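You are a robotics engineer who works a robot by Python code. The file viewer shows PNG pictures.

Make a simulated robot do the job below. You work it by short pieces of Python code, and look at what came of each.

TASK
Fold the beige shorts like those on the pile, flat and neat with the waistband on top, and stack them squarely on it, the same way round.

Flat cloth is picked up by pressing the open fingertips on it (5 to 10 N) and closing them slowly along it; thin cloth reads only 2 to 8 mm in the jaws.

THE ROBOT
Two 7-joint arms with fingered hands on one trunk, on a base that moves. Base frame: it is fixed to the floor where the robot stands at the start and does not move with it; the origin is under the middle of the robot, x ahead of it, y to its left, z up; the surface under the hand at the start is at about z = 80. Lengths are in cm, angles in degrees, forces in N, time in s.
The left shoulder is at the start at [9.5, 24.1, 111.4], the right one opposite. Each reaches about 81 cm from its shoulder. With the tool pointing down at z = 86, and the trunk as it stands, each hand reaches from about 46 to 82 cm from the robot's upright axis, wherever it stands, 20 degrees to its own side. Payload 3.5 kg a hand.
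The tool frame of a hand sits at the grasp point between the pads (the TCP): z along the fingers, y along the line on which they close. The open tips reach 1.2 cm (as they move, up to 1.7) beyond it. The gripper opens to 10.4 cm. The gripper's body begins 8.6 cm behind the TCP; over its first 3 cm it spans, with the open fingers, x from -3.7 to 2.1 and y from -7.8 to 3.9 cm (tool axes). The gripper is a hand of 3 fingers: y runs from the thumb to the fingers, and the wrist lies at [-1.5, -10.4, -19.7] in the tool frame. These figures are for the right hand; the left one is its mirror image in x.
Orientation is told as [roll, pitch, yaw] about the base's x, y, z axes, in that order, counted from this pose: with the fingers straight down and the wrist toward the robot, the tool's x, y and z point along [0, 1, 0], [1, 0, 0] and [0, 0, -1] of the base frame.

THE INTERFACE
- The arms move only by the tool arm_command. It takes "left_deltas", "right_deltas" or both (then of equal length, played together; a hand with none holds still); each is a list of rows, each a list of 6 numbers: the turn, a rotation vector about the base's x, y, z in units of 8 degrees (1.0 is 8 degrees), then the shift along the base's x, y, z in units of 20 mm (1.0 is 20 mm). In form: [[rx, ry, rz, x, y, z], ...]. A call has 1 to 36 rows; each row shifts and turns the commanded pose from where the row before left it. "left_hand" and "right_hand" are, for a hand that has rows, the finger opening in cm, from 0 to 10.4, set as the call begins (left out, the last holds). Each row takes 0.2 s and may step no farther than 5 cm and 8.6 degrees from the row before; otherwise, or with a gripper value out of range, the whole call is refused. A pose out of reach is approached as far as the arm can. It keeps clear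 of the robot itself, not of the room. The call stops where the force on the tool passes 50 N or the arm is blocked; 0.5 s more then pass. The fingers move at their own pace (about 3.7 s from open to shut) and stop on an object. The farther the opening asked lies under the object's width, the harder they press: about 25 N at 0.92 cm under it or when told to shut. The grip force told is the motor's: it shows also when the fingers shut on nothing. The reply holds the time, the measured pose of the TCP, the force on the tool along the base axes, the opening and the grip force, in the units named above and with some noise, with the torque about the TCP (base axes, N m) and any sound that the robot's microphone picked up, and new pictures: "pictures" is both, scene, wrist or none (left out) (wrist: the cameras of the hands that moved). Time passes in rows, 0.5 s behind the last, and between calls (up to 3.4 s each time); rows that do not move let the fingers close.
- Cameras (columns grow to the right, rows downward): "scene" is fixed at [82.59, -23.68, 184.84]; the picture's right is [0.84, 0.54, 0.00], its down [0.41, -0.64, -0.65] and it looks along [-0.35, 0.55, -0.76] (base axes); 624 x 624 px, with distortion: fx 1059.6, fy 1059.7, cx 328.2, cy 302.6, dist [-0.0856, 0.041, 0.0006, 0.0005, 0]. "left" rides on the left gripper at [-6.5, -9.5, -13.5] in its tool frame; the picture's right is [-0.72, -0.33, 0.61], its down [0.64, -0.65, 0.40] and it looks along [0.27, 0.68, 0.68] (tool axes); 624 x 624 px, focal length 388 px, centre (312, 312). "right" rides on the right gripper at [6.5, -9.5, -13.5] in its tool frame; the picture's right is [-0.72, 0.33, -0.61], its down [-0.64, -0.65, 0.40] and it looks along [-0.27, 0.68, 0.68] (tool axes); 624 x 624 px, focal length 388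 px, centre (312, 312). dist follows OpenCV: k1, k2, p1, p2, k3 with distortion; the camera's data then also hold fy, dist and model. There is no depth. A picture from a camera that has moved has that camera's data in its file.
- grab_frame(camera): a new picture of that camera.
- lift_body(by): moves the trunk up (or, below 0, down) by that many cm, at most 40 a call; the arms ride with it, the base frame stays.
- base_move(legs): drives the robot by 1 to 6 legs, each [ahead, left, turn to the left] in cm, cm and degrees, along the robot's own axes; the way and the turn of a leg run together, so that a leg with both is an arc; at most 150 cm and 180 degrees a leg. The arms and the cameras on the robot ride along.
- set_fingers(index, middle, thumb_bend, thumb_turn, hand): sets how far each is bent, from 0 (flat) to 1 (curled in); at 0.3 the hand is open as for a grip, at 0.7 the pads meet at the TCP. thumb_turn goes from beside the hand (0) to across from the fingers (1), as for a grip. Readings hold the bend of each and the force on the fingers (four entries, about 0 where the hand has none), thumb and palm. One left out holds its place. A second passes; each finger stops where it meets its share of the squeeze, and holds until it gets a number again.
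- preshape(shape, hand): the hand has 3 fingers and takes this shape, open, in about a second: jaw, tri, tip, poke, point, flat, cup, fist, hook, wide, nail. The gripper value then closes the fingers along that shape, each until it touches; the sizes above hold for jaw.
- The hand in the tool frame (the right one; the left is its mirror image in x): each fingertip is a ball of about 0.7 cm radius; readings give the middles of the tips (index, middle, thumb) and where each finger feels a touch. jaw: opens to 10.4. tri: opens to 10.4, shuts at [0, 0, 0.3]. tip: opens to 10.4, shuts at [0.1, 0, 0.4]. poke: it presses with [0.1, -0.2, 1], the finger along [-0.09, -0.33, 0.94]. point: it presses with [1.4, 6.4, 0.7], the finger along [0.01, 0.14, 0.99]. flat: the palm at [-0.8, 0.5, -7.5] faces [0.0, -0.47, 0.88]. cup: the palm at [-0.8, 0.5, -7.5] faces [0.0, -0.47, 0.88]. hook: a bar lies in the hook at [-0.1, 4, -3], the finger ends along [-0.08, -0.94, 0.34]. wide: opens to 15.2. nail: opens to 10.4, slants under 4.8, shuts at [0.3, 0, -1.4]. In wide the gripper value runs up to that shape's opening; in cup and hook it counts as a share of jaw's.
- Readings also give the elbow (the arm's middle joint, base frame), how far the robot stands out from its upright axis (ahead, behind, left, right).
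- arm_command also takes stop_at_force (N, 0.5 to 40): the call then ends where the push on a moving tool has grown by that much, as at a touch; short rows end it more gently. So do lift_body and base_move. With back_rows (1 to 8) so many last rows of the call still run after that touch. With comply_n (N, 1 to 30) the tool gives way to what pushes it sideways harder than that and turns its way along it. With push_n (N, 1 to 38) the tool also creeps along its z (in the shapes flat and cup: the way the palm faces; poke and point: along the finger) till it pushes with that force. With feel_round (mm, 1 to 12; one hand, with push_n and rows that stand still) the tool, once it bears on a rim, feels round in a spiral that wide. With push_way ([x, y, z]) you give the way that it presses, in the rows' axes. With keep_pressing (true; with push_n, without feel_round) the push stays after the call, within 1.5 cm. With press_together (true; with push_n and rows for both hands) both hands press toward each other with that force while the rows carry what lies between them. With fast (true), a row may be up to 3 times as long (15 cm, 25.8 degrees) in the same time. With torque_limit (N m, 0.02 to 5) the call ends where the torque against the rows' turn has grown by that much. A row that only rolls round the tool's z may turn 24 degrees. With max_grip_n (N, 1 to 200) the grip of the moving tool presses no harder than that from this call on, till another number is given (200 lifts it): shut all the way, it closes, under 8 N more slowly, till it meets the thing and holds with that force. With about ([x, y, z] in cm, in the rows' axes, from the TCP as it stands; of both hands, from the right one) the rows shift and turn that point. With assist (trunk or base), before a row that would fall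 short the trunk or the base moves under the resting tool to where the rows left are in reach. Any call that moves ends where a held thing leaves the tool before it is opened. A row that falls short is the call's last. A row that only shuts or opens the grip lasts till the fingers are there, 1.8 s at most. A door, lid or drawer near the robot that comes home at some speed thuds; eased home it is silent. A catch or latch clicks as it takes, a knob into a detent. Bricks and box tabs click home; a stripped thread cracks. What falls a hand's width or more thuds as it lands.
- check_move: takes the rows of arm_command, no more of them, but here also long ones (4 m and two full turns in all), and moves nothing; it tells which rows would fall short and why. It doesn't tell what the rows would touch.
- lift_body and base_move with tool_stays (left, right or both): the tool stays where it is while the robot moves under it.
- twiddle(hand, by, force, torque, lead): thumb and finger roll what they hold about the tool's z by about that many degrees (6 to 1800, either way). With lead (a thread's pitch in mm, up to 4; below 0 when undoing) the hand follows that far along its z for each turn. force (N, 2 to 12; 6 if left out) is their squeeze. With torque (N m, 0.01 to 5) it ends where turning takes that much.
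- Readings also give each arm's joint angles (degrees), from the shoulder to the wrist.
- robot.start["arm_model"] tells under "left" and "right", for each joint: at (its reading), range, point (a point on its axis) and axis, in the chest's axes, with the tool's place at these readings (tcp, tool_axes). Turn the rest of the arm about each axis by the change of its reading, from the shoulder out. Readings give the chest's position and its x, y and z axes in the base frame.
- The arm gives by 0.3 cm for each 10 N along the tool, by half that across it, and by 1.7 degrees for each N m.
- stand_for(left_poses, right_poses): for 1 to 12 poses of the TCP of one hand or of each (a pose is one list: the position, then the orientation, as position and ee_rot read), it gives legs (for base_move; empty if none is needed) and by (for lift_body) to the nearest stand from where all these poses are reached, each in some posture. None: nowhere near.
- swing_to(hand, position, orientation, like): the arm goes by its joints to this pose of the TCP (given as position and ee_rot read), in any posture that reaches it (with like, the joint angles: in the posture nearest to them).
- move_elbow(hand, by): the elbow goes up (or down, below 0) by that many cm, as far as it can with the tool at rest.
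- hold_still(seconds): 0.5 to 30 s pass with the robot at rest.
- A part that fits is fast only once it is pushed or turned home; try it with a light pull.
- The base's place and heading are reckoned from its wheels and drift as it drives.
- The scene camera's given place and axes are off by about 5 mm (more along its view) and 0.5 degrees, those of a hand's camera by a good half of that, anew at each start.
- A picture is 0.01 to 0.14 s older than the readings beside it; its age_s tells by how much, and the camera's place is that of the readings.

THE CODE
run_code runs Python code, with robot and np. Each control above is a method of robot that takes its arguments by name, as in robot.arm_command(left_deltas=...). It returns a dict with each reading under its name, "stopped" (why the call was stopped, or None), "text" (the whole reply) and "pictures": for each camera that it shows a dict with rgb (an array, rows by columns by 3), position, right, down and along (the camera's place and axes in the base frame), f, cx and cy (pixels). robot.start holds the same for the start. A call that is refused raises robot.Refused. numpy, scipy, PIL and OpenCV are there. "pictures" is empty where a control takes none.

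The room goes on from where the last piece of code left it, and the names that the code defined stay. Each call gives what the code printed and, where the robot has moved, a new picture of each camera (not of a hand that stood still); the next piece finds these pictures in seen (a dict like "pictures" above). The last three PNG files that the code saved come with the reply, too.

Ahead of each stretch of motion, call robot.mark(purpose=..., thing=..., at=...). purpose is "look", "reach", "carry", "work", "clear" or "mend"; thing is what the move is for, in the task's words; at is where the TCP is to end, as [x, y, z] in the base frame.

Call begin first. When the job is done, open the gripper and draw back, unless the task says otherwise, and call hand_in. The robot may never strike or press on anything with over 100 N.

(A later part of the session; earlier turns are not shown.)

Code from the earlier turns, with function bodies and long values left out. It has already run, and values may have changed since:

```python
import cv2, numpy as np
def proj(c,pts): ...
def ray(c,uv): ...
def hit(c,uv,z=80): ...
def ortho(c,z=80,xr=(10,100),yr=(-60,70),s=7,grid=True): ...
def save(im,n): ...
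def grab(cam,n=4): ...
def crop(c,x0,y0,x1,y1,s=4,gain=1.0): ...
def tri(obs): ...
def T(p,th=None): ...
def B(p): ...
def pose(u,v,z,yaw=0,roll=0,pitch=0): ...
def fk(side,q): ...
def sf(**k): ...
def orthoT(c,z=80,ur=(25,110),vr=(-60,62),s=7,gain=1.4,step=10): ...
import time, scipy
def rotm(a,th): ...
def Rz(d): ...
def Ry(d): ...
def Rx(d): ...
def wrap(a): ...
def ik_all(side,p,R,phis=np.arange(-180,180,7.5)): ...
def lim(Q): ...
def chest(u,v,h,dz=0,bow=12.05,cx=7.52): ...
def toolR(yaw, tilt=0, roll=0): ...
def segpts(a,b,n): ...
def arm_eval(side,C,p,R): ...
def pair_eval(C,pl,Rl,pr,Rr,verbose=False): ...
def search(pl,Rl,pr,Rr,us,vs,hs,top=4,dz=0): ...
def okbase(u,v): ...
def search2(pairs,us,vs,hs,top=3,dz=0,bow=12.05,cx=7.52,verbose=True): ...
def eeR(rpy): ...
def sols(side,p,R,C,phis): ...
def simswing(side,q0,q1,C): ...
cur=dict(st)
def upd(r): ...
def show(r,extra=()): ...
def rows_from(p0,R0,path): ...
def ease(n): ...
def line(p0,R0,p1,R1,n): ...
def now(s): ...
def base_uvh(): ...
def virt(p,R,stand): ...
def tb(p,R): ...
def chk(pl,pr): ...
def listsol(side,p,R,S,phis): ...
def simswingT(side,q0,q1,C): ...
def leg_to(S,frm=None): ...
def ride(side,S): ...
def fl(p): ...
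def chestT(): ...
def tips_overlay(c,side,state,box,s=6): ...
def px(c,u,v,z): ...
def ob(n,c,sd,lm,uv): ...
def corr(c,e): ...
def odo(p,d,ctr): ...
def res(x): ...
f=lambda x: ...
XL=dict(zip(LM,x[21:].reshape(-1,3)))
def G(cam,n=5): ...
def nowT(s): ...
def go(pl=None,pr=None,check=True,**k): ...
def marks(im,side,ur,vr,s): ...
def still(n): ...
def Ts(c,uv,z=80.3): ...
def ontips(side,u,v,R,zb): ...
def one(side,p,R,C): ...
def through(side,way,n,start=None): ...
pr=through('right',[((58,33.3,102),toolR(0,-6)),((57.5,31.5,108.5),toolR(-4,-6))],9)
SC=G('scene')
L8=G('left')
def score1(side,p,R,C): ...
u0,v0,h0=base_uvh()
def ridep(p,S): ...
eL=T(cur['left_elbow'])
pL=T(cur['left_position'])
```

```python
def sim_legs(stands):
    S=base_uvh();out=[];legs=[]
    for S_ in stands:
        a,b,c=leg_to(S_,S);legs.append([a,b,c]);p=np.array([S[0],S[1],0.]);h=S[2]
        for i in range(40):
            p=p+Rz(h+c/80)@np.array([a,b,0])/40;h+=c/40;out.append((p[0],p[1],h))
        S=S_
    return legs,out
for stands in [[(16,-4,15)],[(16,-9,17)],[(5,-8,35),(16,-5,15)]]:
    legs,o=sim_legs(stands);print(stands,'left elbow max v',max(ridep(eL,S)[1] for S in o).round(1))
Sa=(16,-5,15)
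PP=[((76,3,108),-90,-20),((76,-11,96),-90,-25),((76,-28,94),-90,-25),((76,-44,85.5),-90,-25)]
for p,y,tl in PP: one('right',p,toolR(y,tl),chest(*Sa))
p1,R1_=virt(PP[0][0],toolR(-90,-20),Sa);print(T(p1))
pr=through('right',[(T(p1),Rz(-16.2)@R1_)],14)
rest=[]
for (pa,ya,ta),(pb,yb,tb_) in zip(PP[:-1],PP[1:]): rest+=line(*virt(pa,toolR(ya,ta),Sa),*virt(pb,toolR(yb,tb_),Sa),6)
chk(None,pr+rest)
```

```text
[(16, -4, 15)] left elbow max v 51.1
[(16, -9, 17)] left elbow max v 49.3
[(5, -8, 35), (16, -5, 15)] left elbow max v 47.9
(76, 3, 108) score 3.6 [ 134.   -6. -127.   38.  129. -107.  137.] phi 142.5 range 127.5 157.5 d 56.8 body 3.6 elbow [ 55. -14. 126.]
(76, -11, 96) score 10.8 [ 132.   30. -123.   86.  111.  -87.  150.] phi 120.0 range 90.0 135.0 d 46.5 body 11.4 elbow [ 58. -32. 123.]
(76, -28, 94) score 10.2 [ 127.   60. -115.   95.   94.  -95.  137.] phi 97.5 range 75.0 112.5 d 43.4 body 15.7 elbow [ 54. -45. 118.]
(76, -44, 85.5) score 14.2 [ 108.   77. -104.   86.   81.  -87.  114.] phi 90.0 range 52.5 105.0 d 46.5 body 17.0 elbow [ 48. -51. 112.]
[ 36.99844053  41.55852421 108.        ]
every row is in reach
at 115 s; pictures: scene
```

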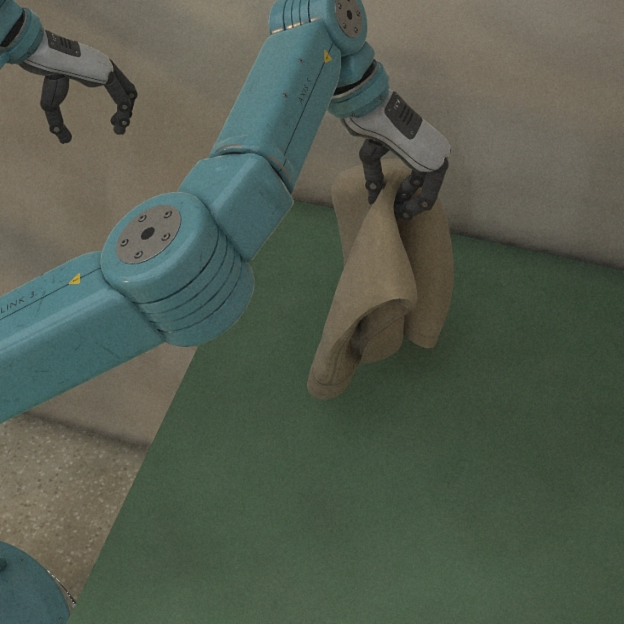

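```python
p1,R1_=virt((76,3,106.5),toolR(-90,-20),Sa)
pr=through('right',[(T(p1),Rz(-16.2)@R1_)],14)
robot.mark(purpose='carry',thing='folded beige shorts',at=fl(B([76,3,106.5])))
r=go(None,pr)
legs,o=sim_legs([(5,-8,35),Sa])
r=upd(robot.base_move(legs=legs));show(r);print(base_uvh(),r['stands out'])
R9=G('right');SC=G('scene');L9=G('left')
```

```text
t 118.2 stopped None base [-2.32, -4.31, 71.7] chest [-0.12, 3.21, 111.69]
  left uvz [ 17.24  41.31 100.92] rot [-0.2, 0.0, 51.3] F [-0.2, -0.2, -0.1] gap 4.98 grip 0.0 elbow [-17.8  47.7 119.1] q [120.0, 38.8, -90.4, 122.9, 73.8, -75.9, 68.1]
  right uvz [ 36.97  41.6  106.62] rot [-0.1, 19.9, -33.1] F [0.6, 1.2, -1.8] gap 0.0 grip 24.8 elbow [ 34.9  15.6 123.1] q [126.6, -0.6, -103.8, 42.5, 106.7, -113.1, 144.0]
t 121.5 stopped None base [16.64, 0.24, 31.4] chest [23.14, 3.97, 111.69]
  left uvz [ 60.5   16.   100.89] rot [-0.2, 0.1, 11.3] F [-0.5, -0.2, -0.3] gap 4.98 grip 0.1 elbow [ 37.7  43.5 119. ] q [120.0, 38.8, -90.4, 122.9, 73.8, -75.9, 68.1]
  right uvz [ 75.78   3.5  106.59] rot [-0.2, 20.0, -73.1] F [1.4, 0.4, -1.9] gap 0.0 grip 24.9 elbow [ 57.5 -15.1 123.1] q [126.6, -0.5, -103.7, 42.8, 106.7, -113.0, 144.0]
(np.float64(16.046244795113747), np.float64(-4.411941519930309), 15.2) [69.0, 24.0, 47.0, 30.0]
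at 127 s; pictures: scene, right, left
```

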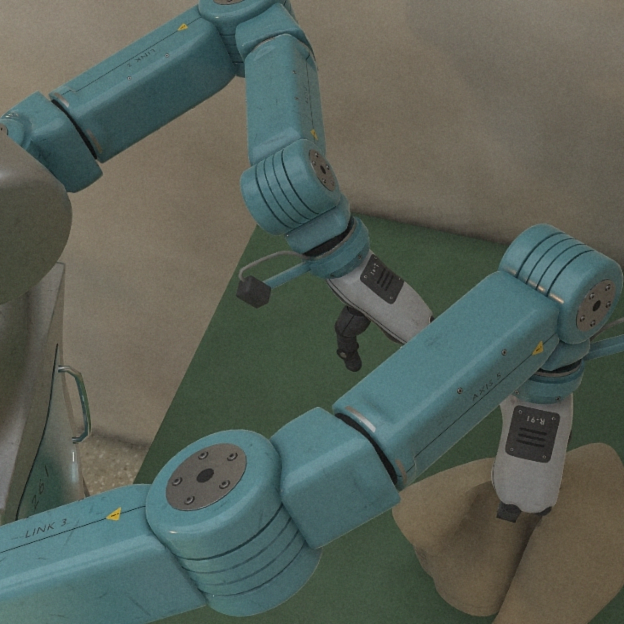

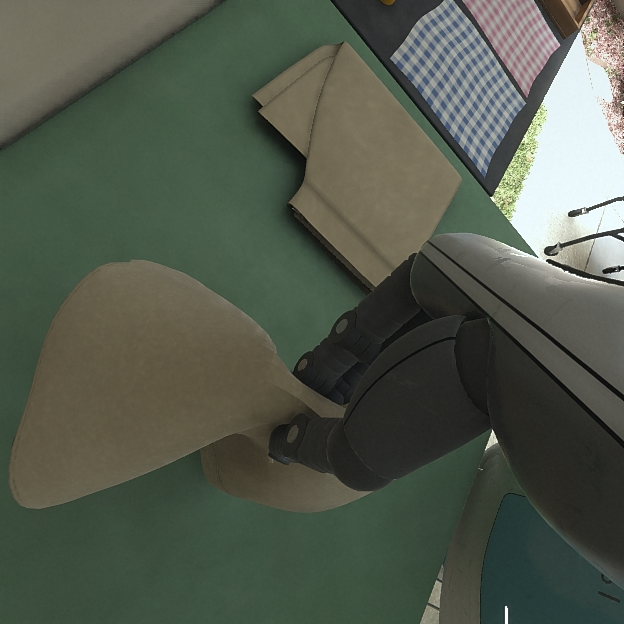

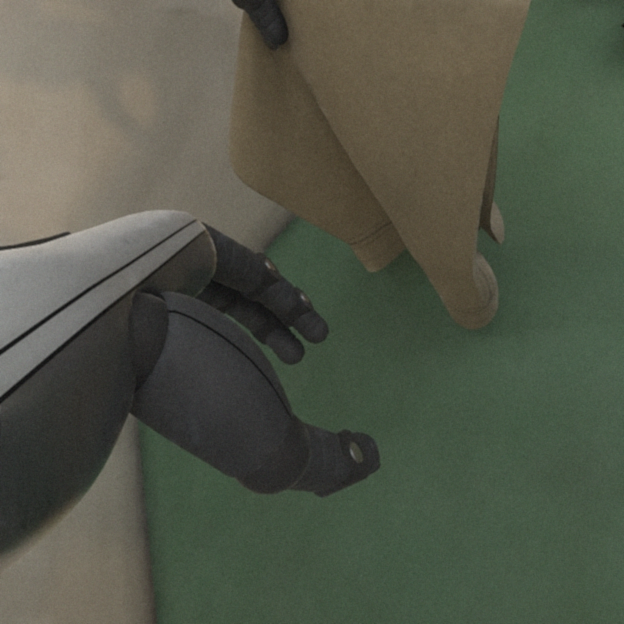

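```python
for n,uv in [('pFF',(345,42.5)),('pFN',(461,179)),('pW',(288.5,204.5)),('pH2',(252.5,96)),('pH1',(258,110))]:
    z=XL[n][2];print(n,Ts(R9,uv,z).round(1),'ref',T(XL[n]).round(1))
save(orthoT(R9,82.6,(50,100),(-58,-8),18,step=5,gain=1.8),'a.png')
save(crop(L9,200,0,560,360,3,2.2),'b.png');save(crop(SC,360,400,624,624,4,2.2),'c.png')
```

```text
pFF [ 89.6 -46.7  82.7] ref [ 89.6 -46.4  82.7]
pFN [ 62.7 -47.2  82.7] ref [ 62.8 -47.   82.7]
pW [ 80.6 -19.9  82.7] ref [ 79.8 -20.1  82.7]
pH2 [ 92.5 -28.1  82. ] ref [ 91.9 -27.8  82. ]
pH1 [ 90.8 -27.   82.2] ref [ 90.2 -26.7  82.2]
at 127 s; pictures: a.png, b.png, c.png
```

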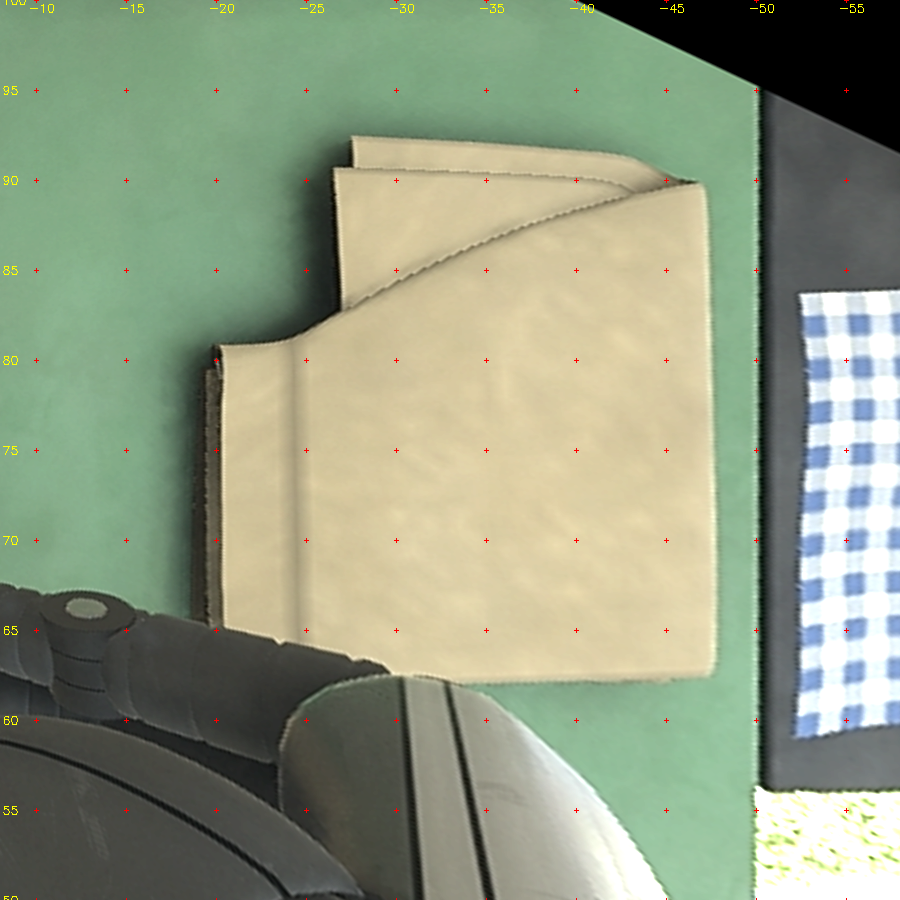

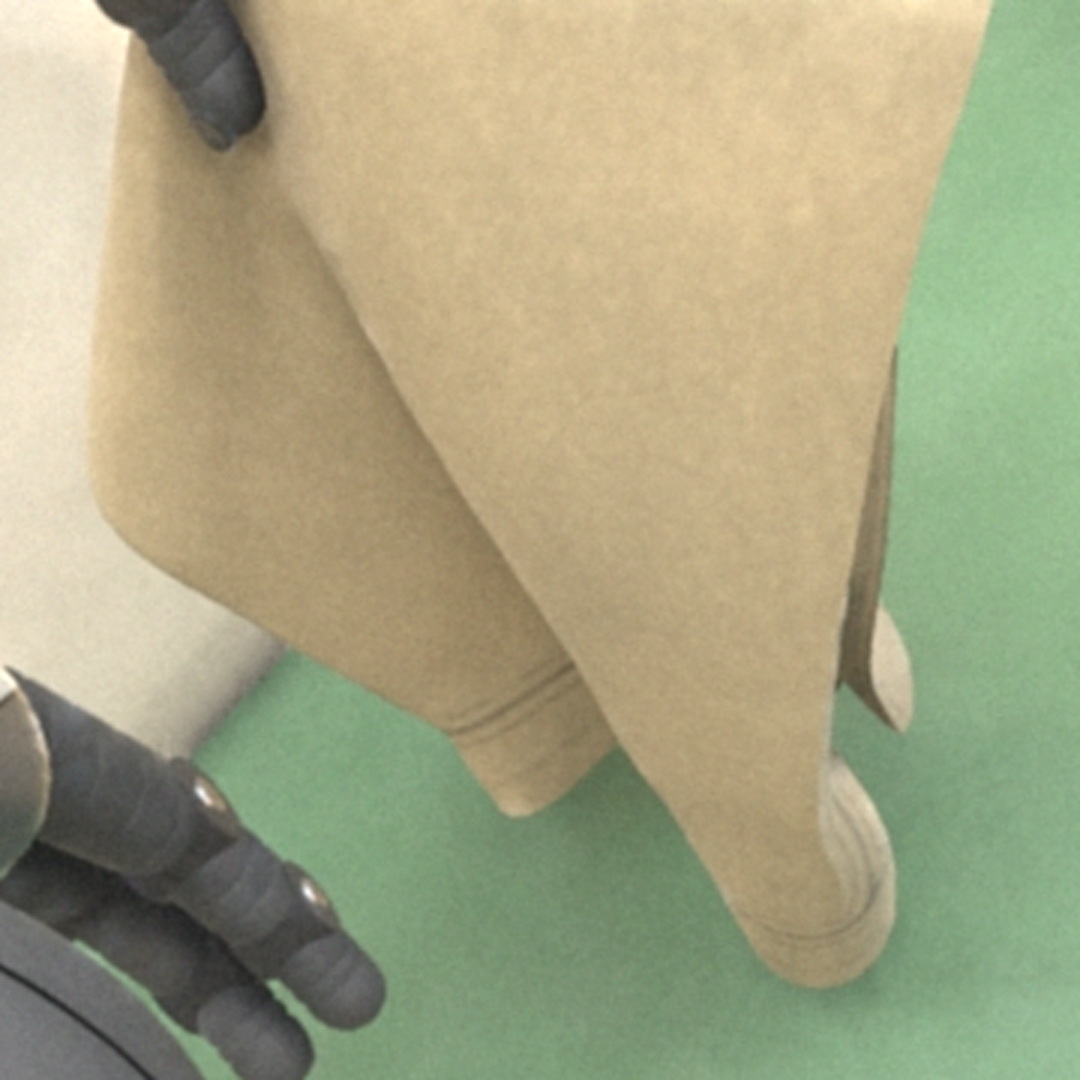

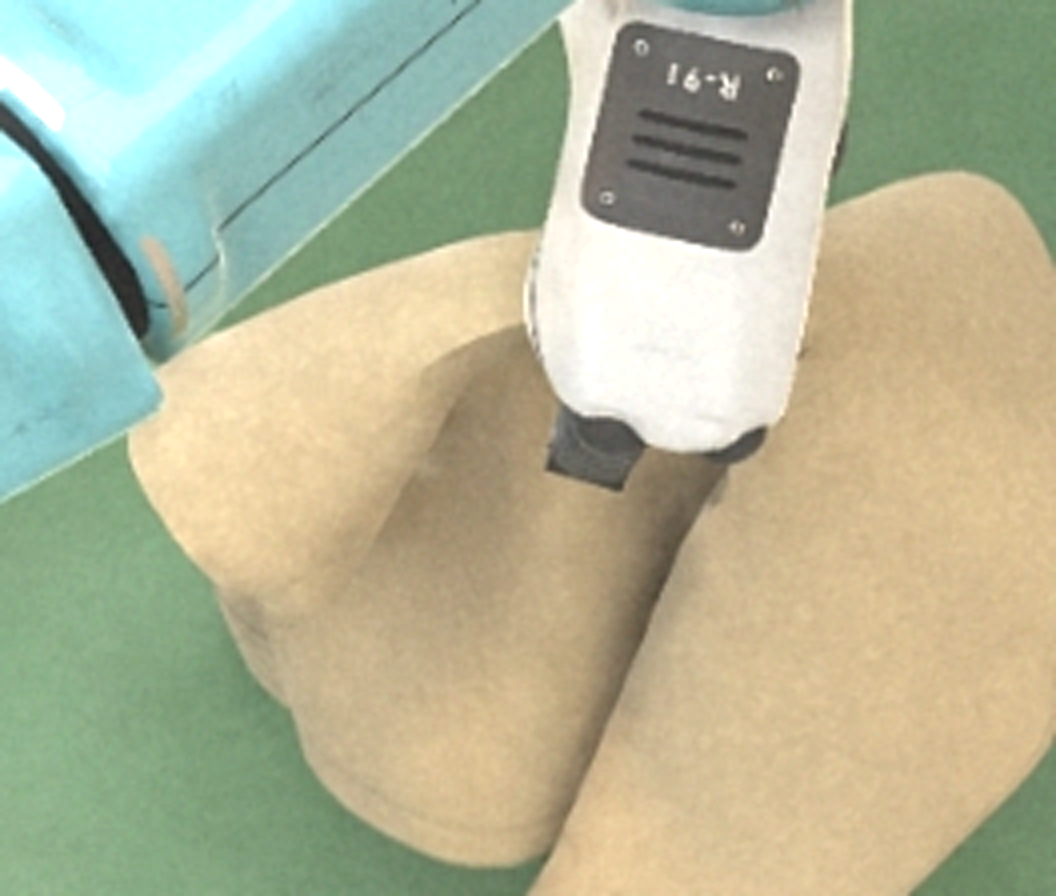

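```python
pr=through('right',[((76,-3,101.5),toolR(-90,-23)),((76,-12,95),toolR(-90,-28))],14)
robot.mark(purpose='carry',thing='folded beige shorts',at=fl(pr[-1][0]))
r=go(None,pr)
R9=G('right');SC=G('scene');L9=G('left')
save(crop(L9,300,0,624,360,3,2.2),'b.png')
```

```text
t 130.3 stopped None base [16.66, 0.26, 31.4] chest [23.07, 3.95, 111.87]
  left uvz [ 60.5   16.02 100.92] rot [-0.2, 0.0, 11.3] F [-0.1, -0.1, -0.3] gap 4.98 grip 0.0 elbow [ 37.7  43.5 119.1] q [119.7, 38.8, -90.6, 122.9, 73.5, -75.7, 68.1]
  right uvz [ 76.03 -12.02  95.01] rot [0.2, 27.8, -73.5] F [2.1, 0.9, -0.2] gap 0.0 grip 24.8 elbow [ 58.9 -35.1 119.6] q [123.2, 38.5, -110.6, 89.1, 102.1, -91.6, 151.9]
at 131 s; pictures: scene, right, b.png
```

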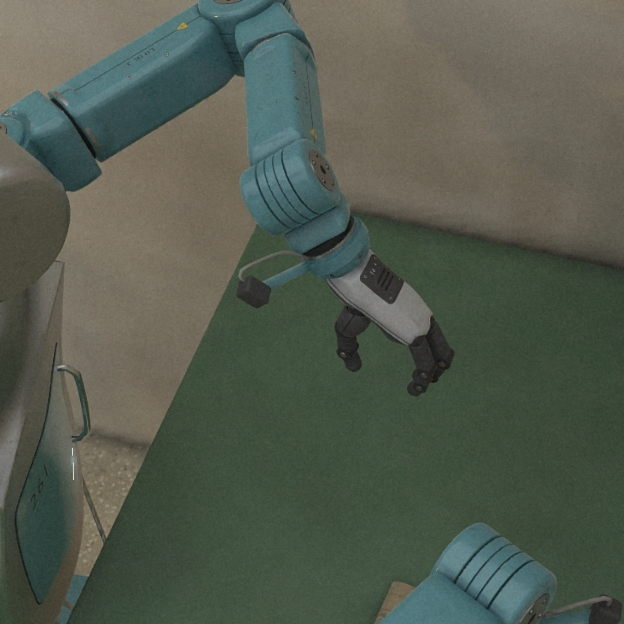

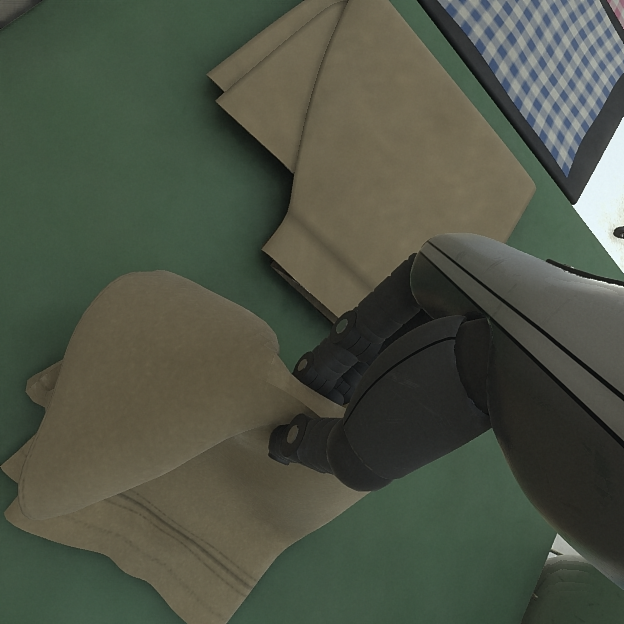

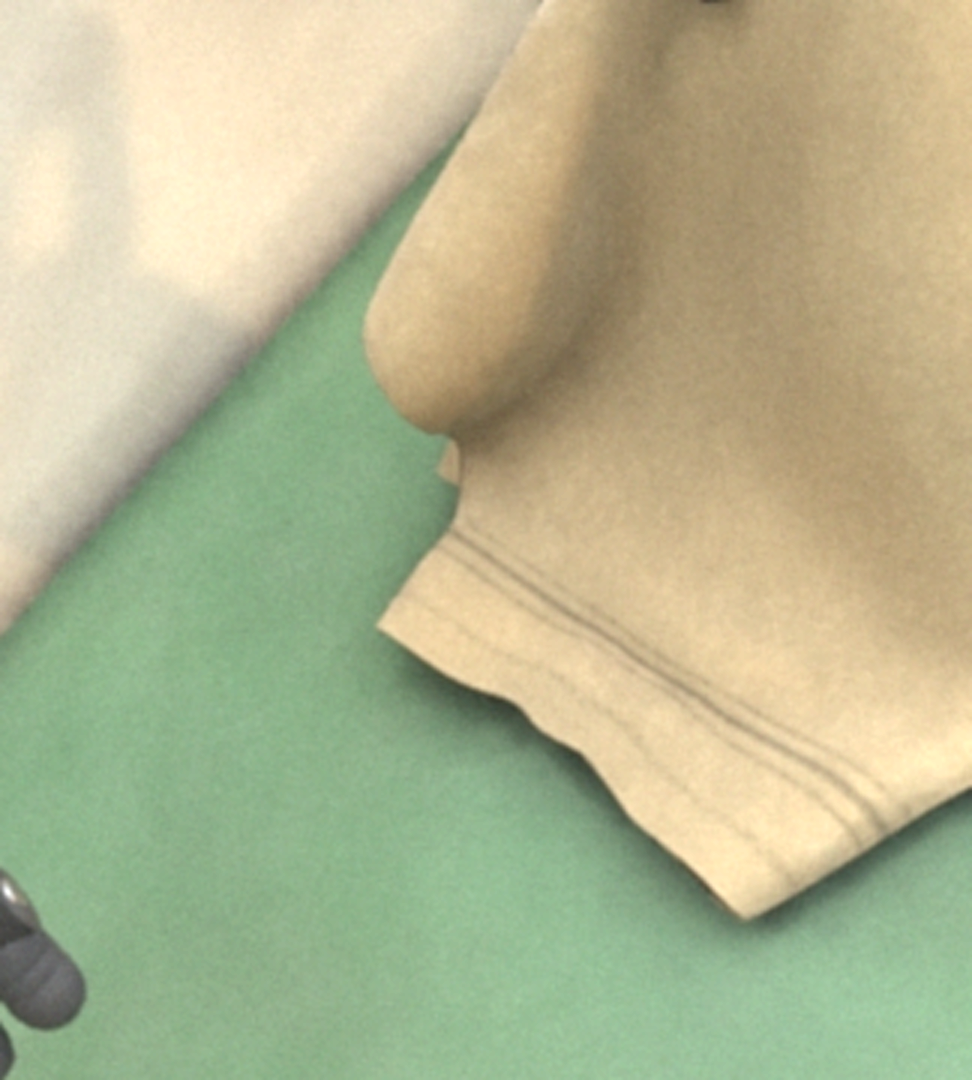

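```python
pr=through('right',[((76,-18,89),toolR(-96,-58))],11)
robot.mark(purpose='carry',thing='folded beige shorts',at=fl(pr[-1][0]))
r=go(None,pr)
R9=G('right');SC=G('scene');L9=G('left')
save(crop(L9,300,0,624,360,3,2.2),'b.png');save(orthoT(R9,81.5,(50,100),(-40,15),17,step=5,gain=1.8),'a.png')
```

```text
t 133.5 stopped None base [16.66, 0.26, 31.4] chest [23.05, 3.94, 111.87]
  left uvz [ 60.49  16.   100.94] rot [-0.2, 0.0, 11.3] F [-0.2, -0.3, -0.2] gap 4.98 grip 0.1 elbow [ 37.7  43.5 119.1] q [119.8, 38.8, -90.6, 122.9, 73.5, -75.7, 68.1]
  right uvz [ 75.97 -18.02  89.06] rot [0.1, 58.3, -80.1] F [1.9, 1.8, 0.4] gap 0.0 grip 25.3 elbow [ 52.3 -47.3 112.6] q [109.8, 66.8, -105.9, 99.1, 105.6, -64.1, 139.1]
at 134 s; pictures: scene, right, b.png, a.png
```

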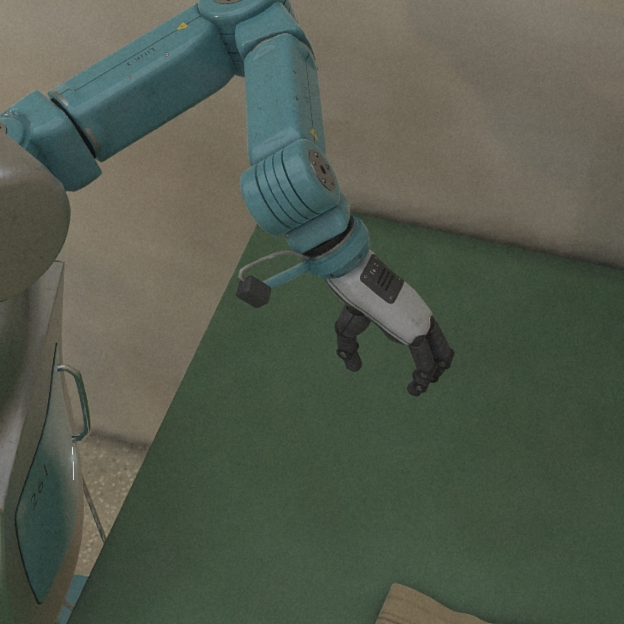

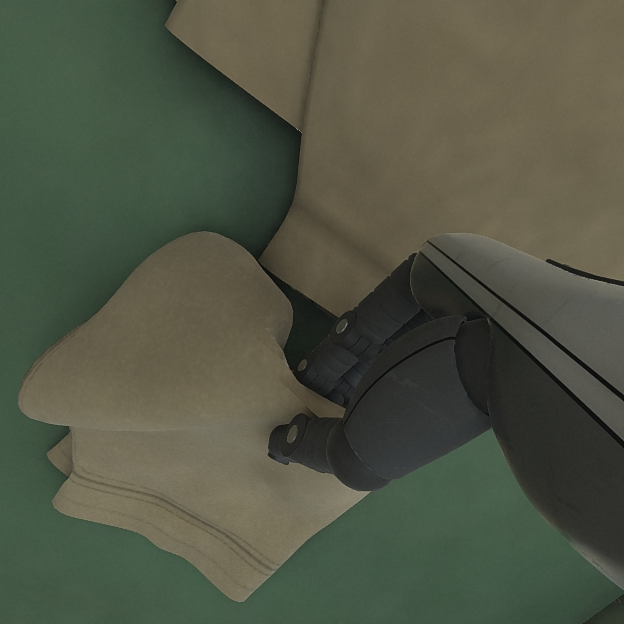

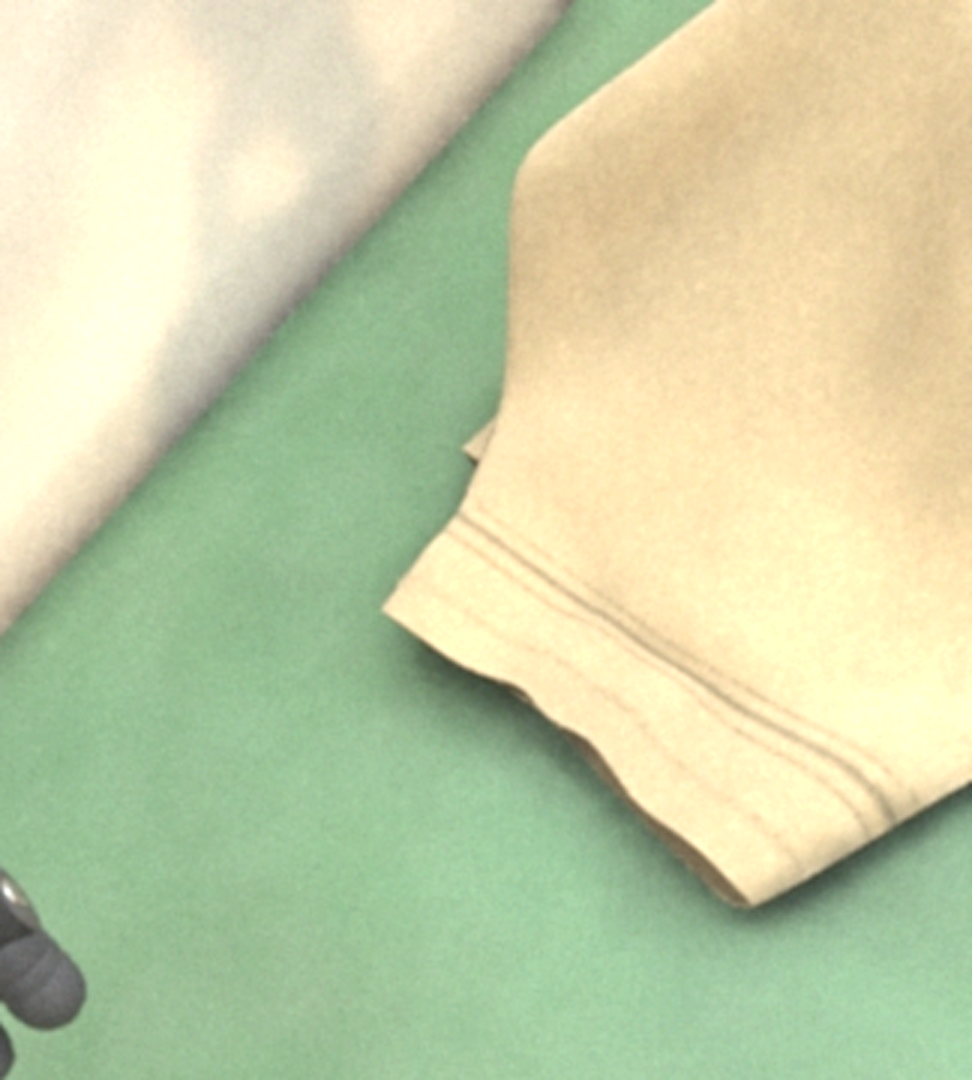

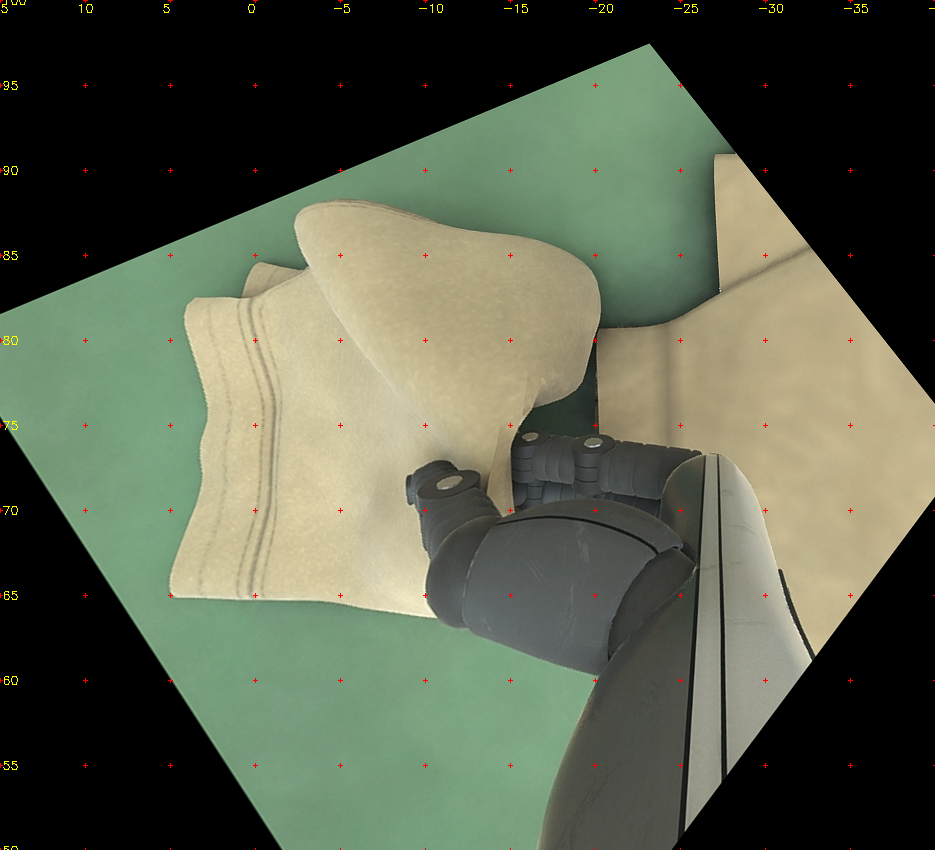

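```python
save(crop(R9,0,200,380,624,3,2.3),'a.png')
p,e=tri([(R9,(20,405)),(L9,(477,53))]);print('tip',T(p).round(1),e)
p,e=tri([(R9,(52,504)),(L9,(428,203))]);print('waist corner',T(p).round(1),e)
p,e=tri([(R9,(47,454)),(L9,(455,150))]);print('lower corner',T(p).round(1),e)
p,e=tri([(R9,(241,602)),(L9,(551,302))]);print('near waist corner',T(p).round(1),e)
print(T(R9['position']),T(L9['position']))
save(crop(L9,300,0,624,330,3,1.5),'b.png')
```

```text
tip [85.9 -9.9 88.6] [array([ 0.7, -0.2]), array([-0.3, -0. ])]
waist corner [82.3  2.7 82.4] [array([-0.3,  0.1]), array([0.2, 0. ])]
lower corner [84.1 -2.9 83.7] [array([ 5.3, -1.6]), array([-2.6, -0.6])]
near waist corner [65.4  3.8 82.2] [array([ 2.3, -0.6]), array([-2.8, -0.3])]
[ 81.96906101 -25.44453288 104.40774132] [ 50.80130825  10.73311018 114.08784396]
at 134 s; pictures: a.png, b.png
```

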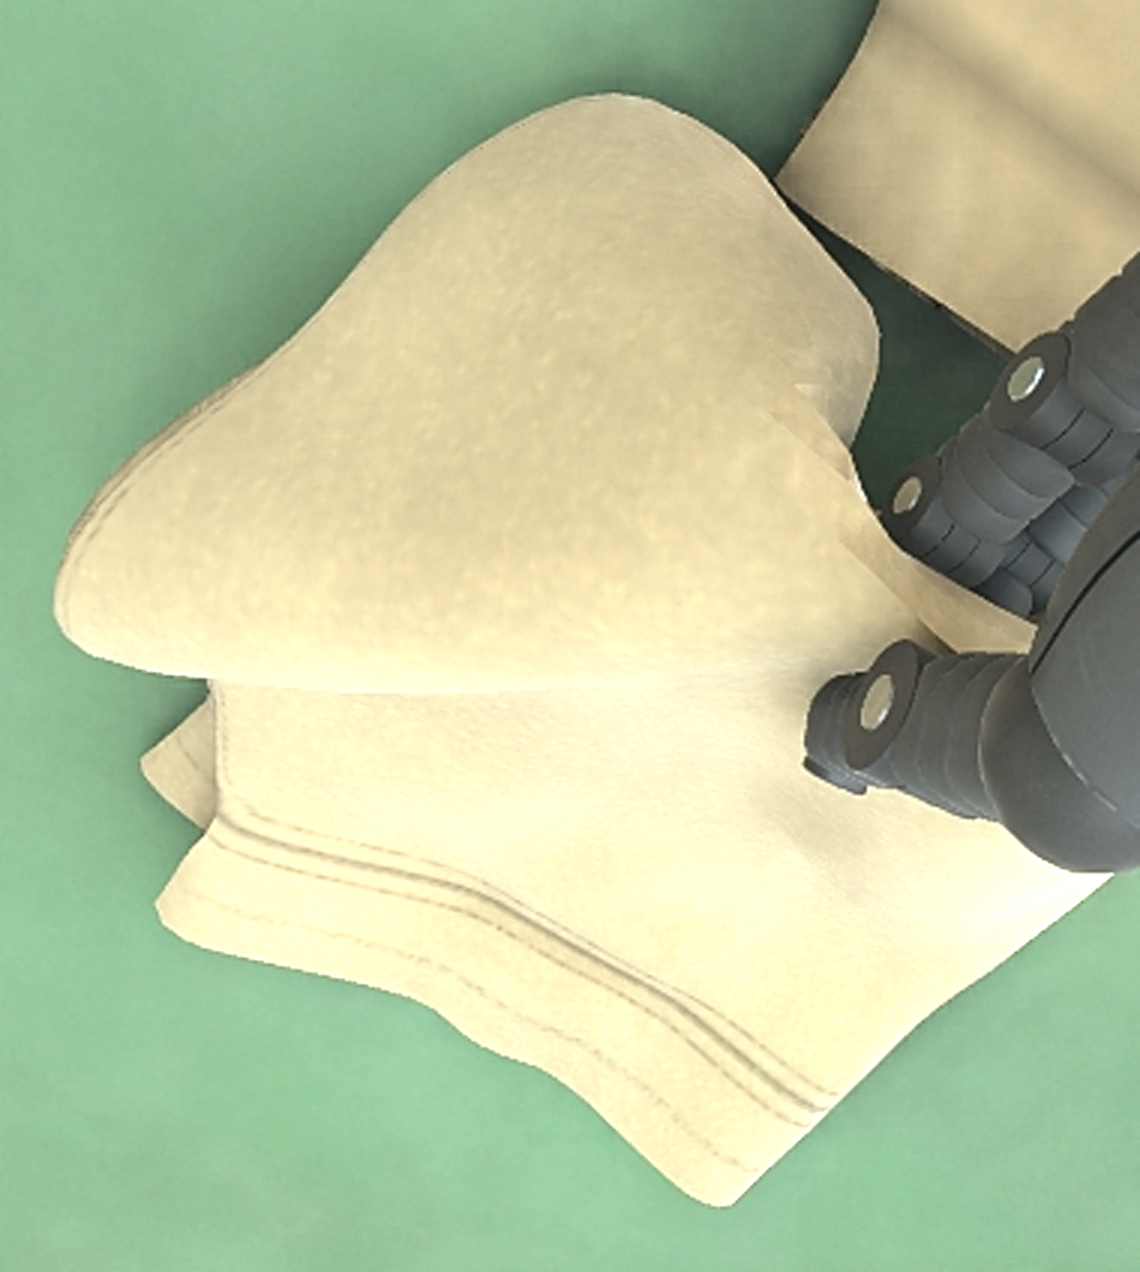

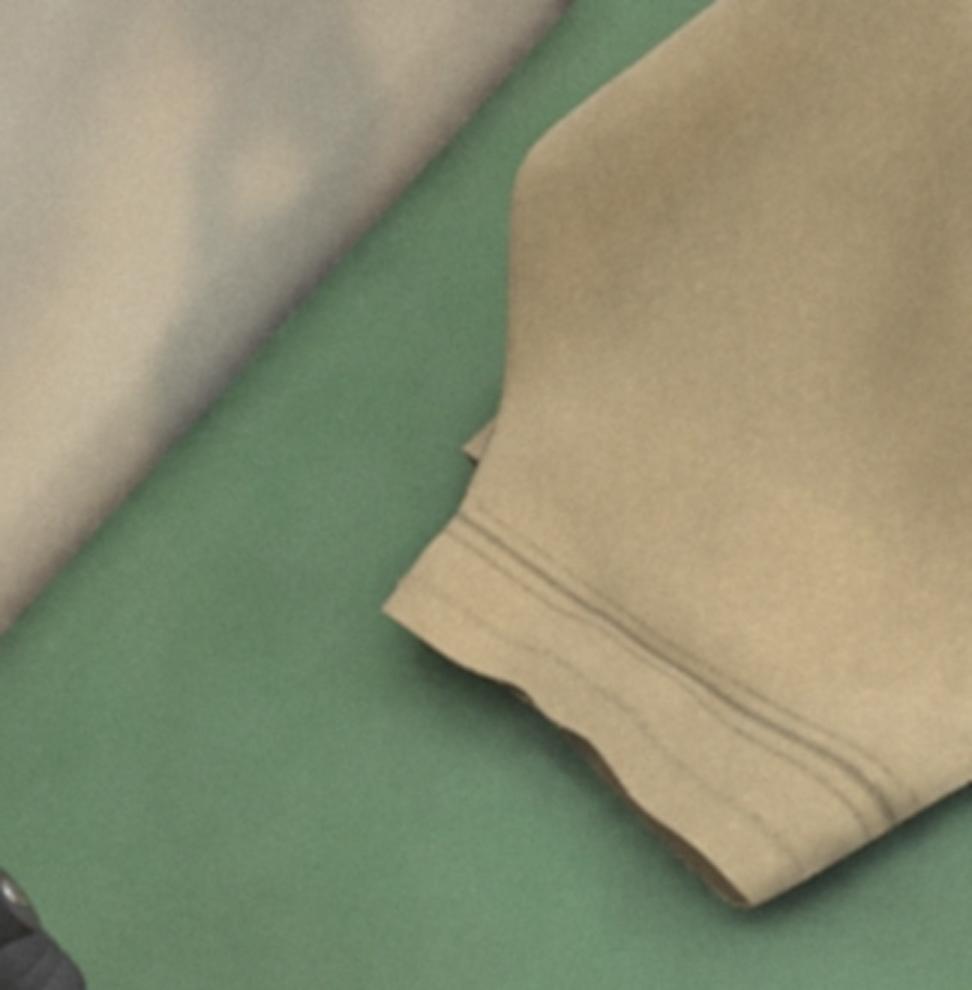

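```python
pr=through('right',[((76,-27,90.5),toolR(-100,-55))],9)
robot.mark(purpose='carry',thing='folded beige shorts',at=fl(pr[-1][0]))
r=go(None,pr)
R9=G('right');SC=G('scene');L9=G('left')
save(crop(L9,300,0,624,360,3,1.7),'b.png');save(orthoT(R9,82.3,(50,100),(-50,5),17,step=5,gain=1.8),'a.png')
```

```text
t 135.8 stopped None base [16.66, 0.26, 31.4] chest [23.06, 3.94, 111.87]
  left uvz [ 60.49  16.01 100.93] rot [-0.2, 0.0, 11.3] F [0.0, 0.0, -0.2] gap 4.98 grip 0.0 elbow [ 37.7  43.5 119.1] q [119.8, 38.8, -90.6, 122.9, 73.5, -75.7, 68.1]
  right uvz [ 76.03 -26.96  90.46] rot [-0.5, 55.1, -84.0] F [1.7, 2.7, -0.6] gap 0.0 grip 24.9 elbow [ 48.5 -50.3 112.4] q [111.5, 76.1, -103.5, 96.3, 105.3, -73.2, 132.3]
at 136 s; pictures: scene, right, b.png, a.png
```

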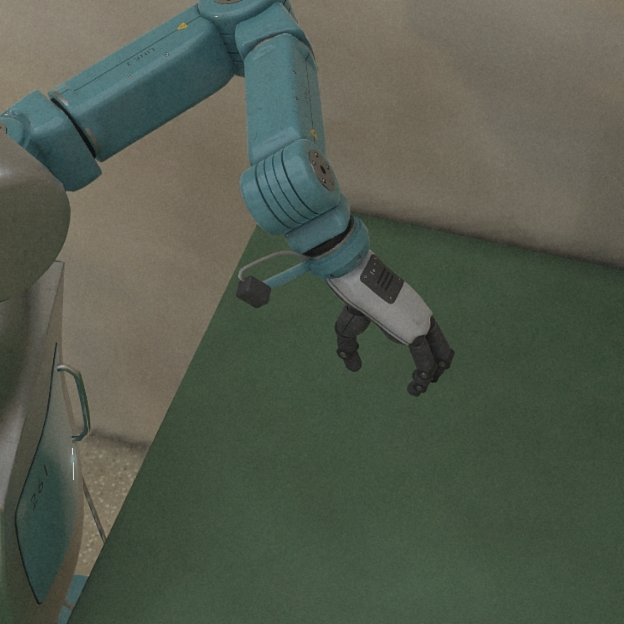

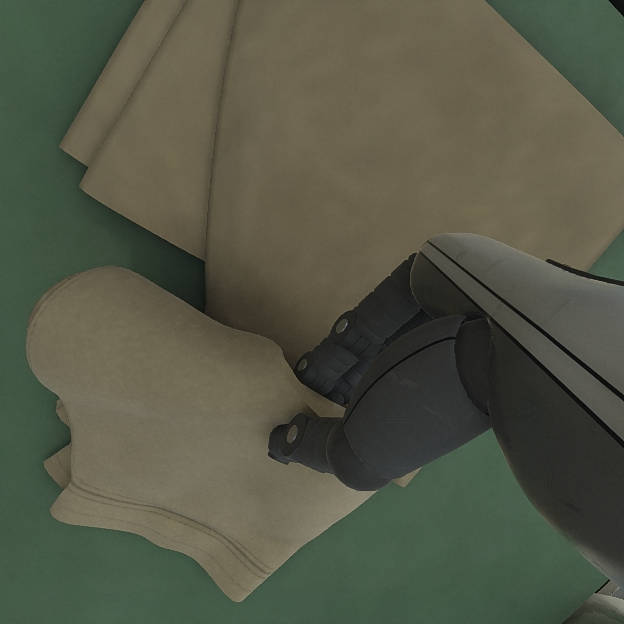

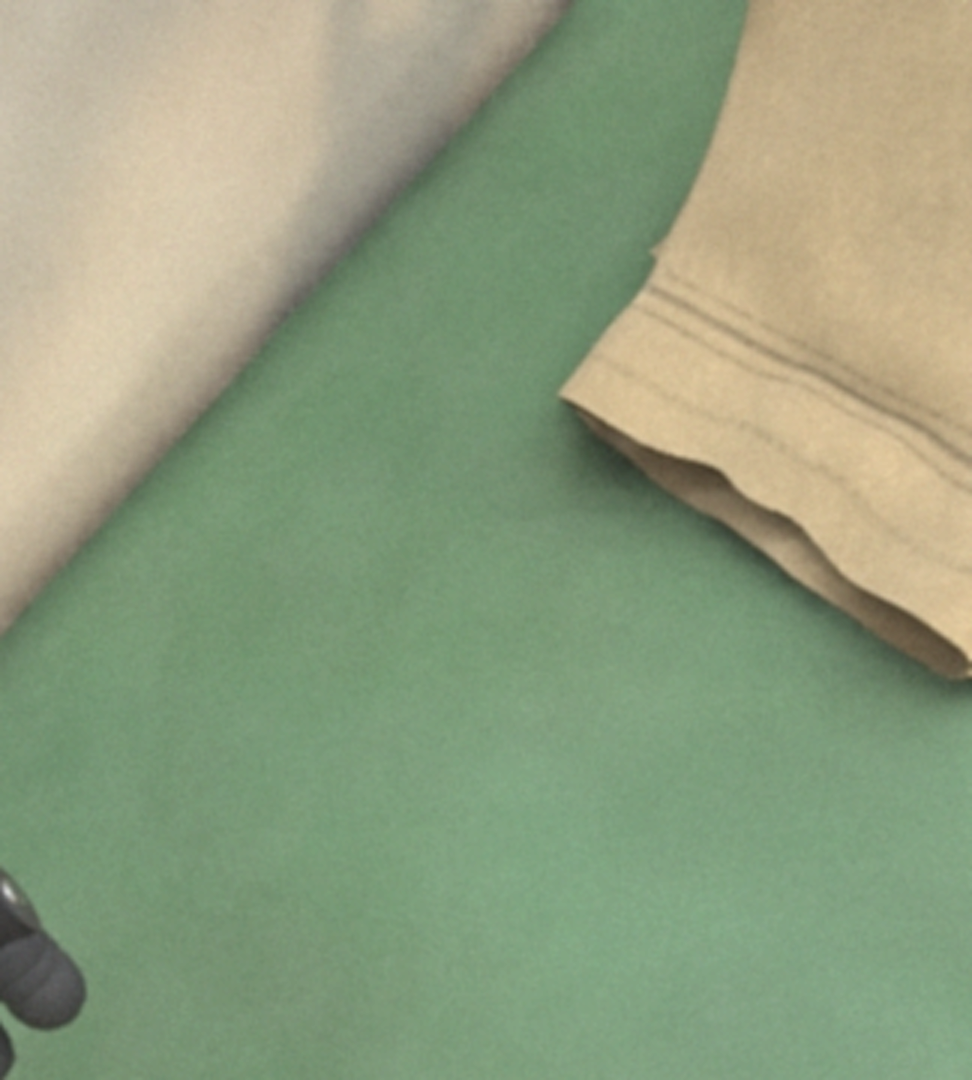

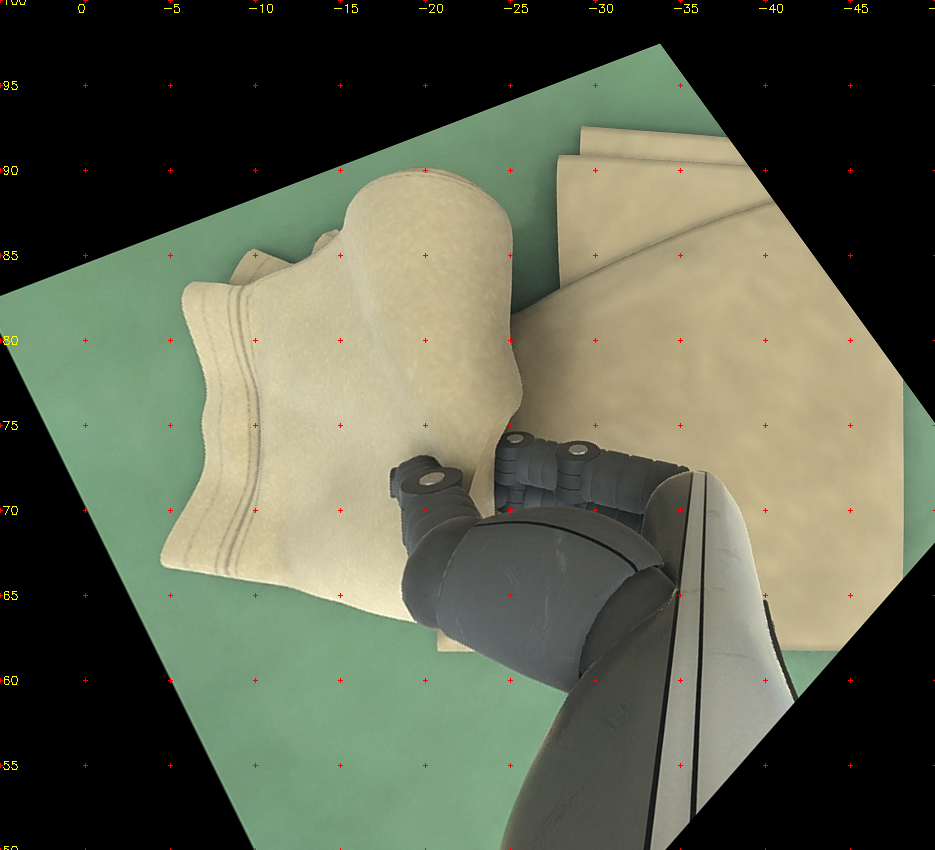

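```python
for n,uv,z in [('pH2',(60,148.5),82.0),('pH1',(79.5,186),82.2)]: print(n,Ts(R9,uv,z).round(1))
print('fold edge',Ts(R9,(486,0),82.3).round(1),Ts(R9,(623,138),82.3).round(1),'near edge',Ts(R9,(590,271),82.5).round(1),'near waist corner',Ts(R9,(405,487),82.6).round(1))
print('table edge',Ts(R9,(612,0),79.7).round(1),T(R9['position']))
save(crop(R9,0,200,440,624,2.5,2.3),'a.png')
```

```text
pH2 [ 92.6 -29.1  82. ]
pH1 [ 90.9 -27.9  82.2]
fold edge [ 77.6 -48.2  82.3] [ 65.9 -48.   82.3] near edge [ 61.7 -41.   82.5] near waist corner [ 61.9 -20.9  82.6]
table edge [ 70.7 -54.4  79.7] [ 81.80619241 -33.88623943 106.09905742]
at 136 s; pictures: a.png
```

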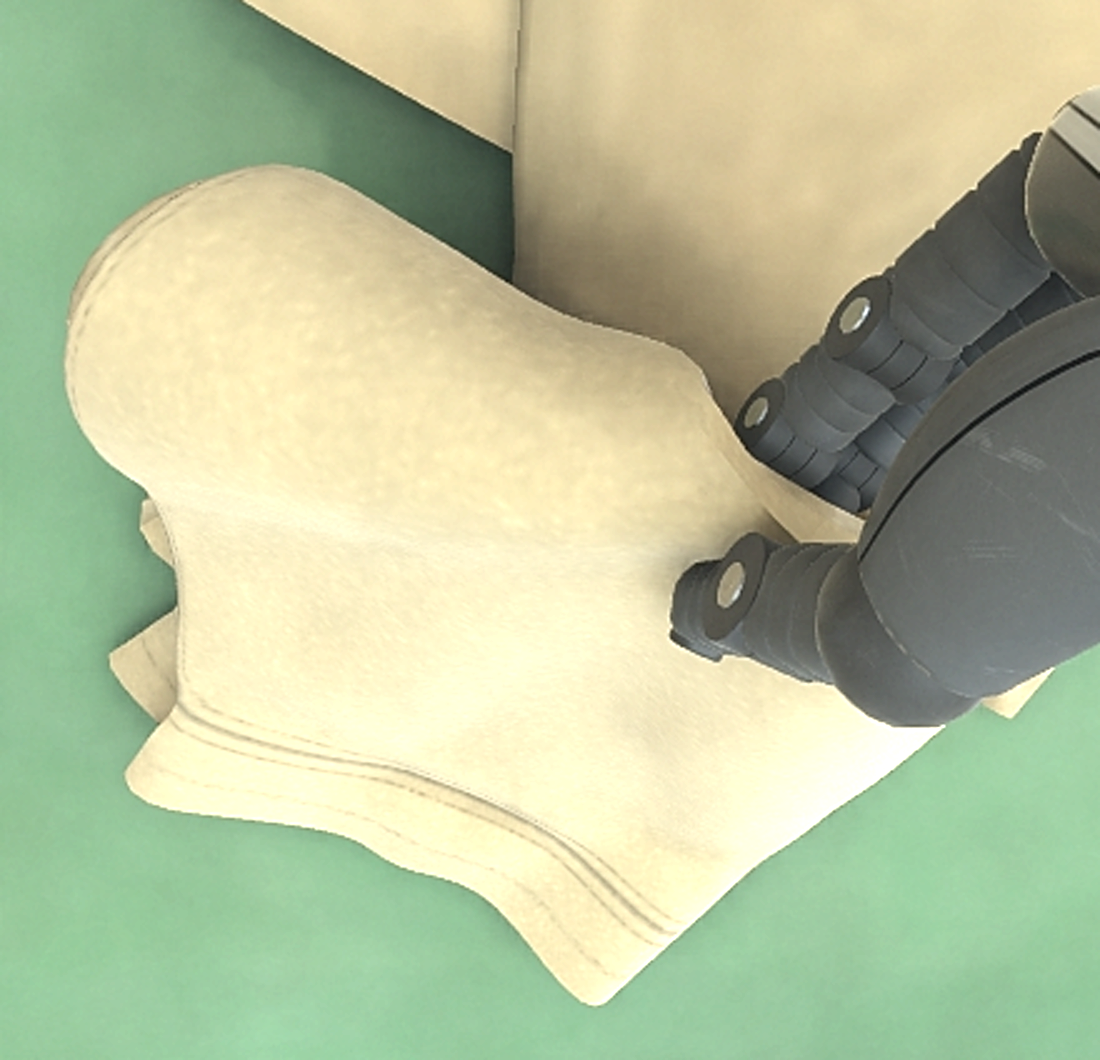

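```python
def okbase(u,v): return np.hypot(u-38,v+49)>=28 and u<=19
t=time.time()
for yaw,roll,tilt in [(-90,0,0),(-90,20,0),(-90,35,0),(-70,0,0),(-70,20,0),(-70,20,-15),(-55,0,0),(-55,15,0)]:
    R=toolR(yaw,tilt,roll)
    print(yaw,roll,tilt,end=' ')
    search2([((87,-45,85.5),R,(64.5,-45,85.5),R),((87,-23,106),R,(64.5,-23,106),R)],[13,16,19],range(-36,-8,3),range(-50,0,5),top=3,verbose=False)
print(time.time()-t)
```

```text
-90 0 0 [(-99.0, 19.0, -9.0, -5.0), (-99.0, 19.0, -9.0, -10.0), (-99.0, 19.0, -9.0, -15.0)]
-90 20 0 [(-99.0, 19.0, -9.0, -5.0), (-99.0, 19.0, -9.0, -10.0), (-99.0, 19.0, -9.0, -15.0)]
-90 35 0 [(1.6, 19.0, -9.0, -30.0), (1.2, 19.0, -12.0, -25.0), (0.9, 19.0, -15.0, -20.0)]
-70 0 0 [(-99.0, 19.0, -9.0, -5.0), (-99.0, 19.0, -9.0, -10.0), (-99.0, 19.0, -9.0, -15.0)]
-70 20 0 [(2.1, 19.0, -9.0, -35.0), (1.9, 19.0, -15.0, -25.0), (1.9, 19.0, -12.0, -30.0)]
-70 20 -15 [(1.4, 19.0, -21.0, -25.0), (1.3, 19.0, -18.0, -30.0), (1.1, 19.0, -15.0, -35.0)]
-55 0 0 [(-99.0, 19.0, -9.0, -5.0), (-99.0, 19.0, -9.0, -10.0), (-99.0, 19.0, -9.0, -15.0)]
-55 15 0 [(1.9, 19.0, -12.0, -35.0), (1.9, 19.0, -9.0, -40.0), (1.8, 19.0, -18.0, -25.0)]
2.8557703495025635
at 136 s; pictures: none, as the robot has not moved
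```

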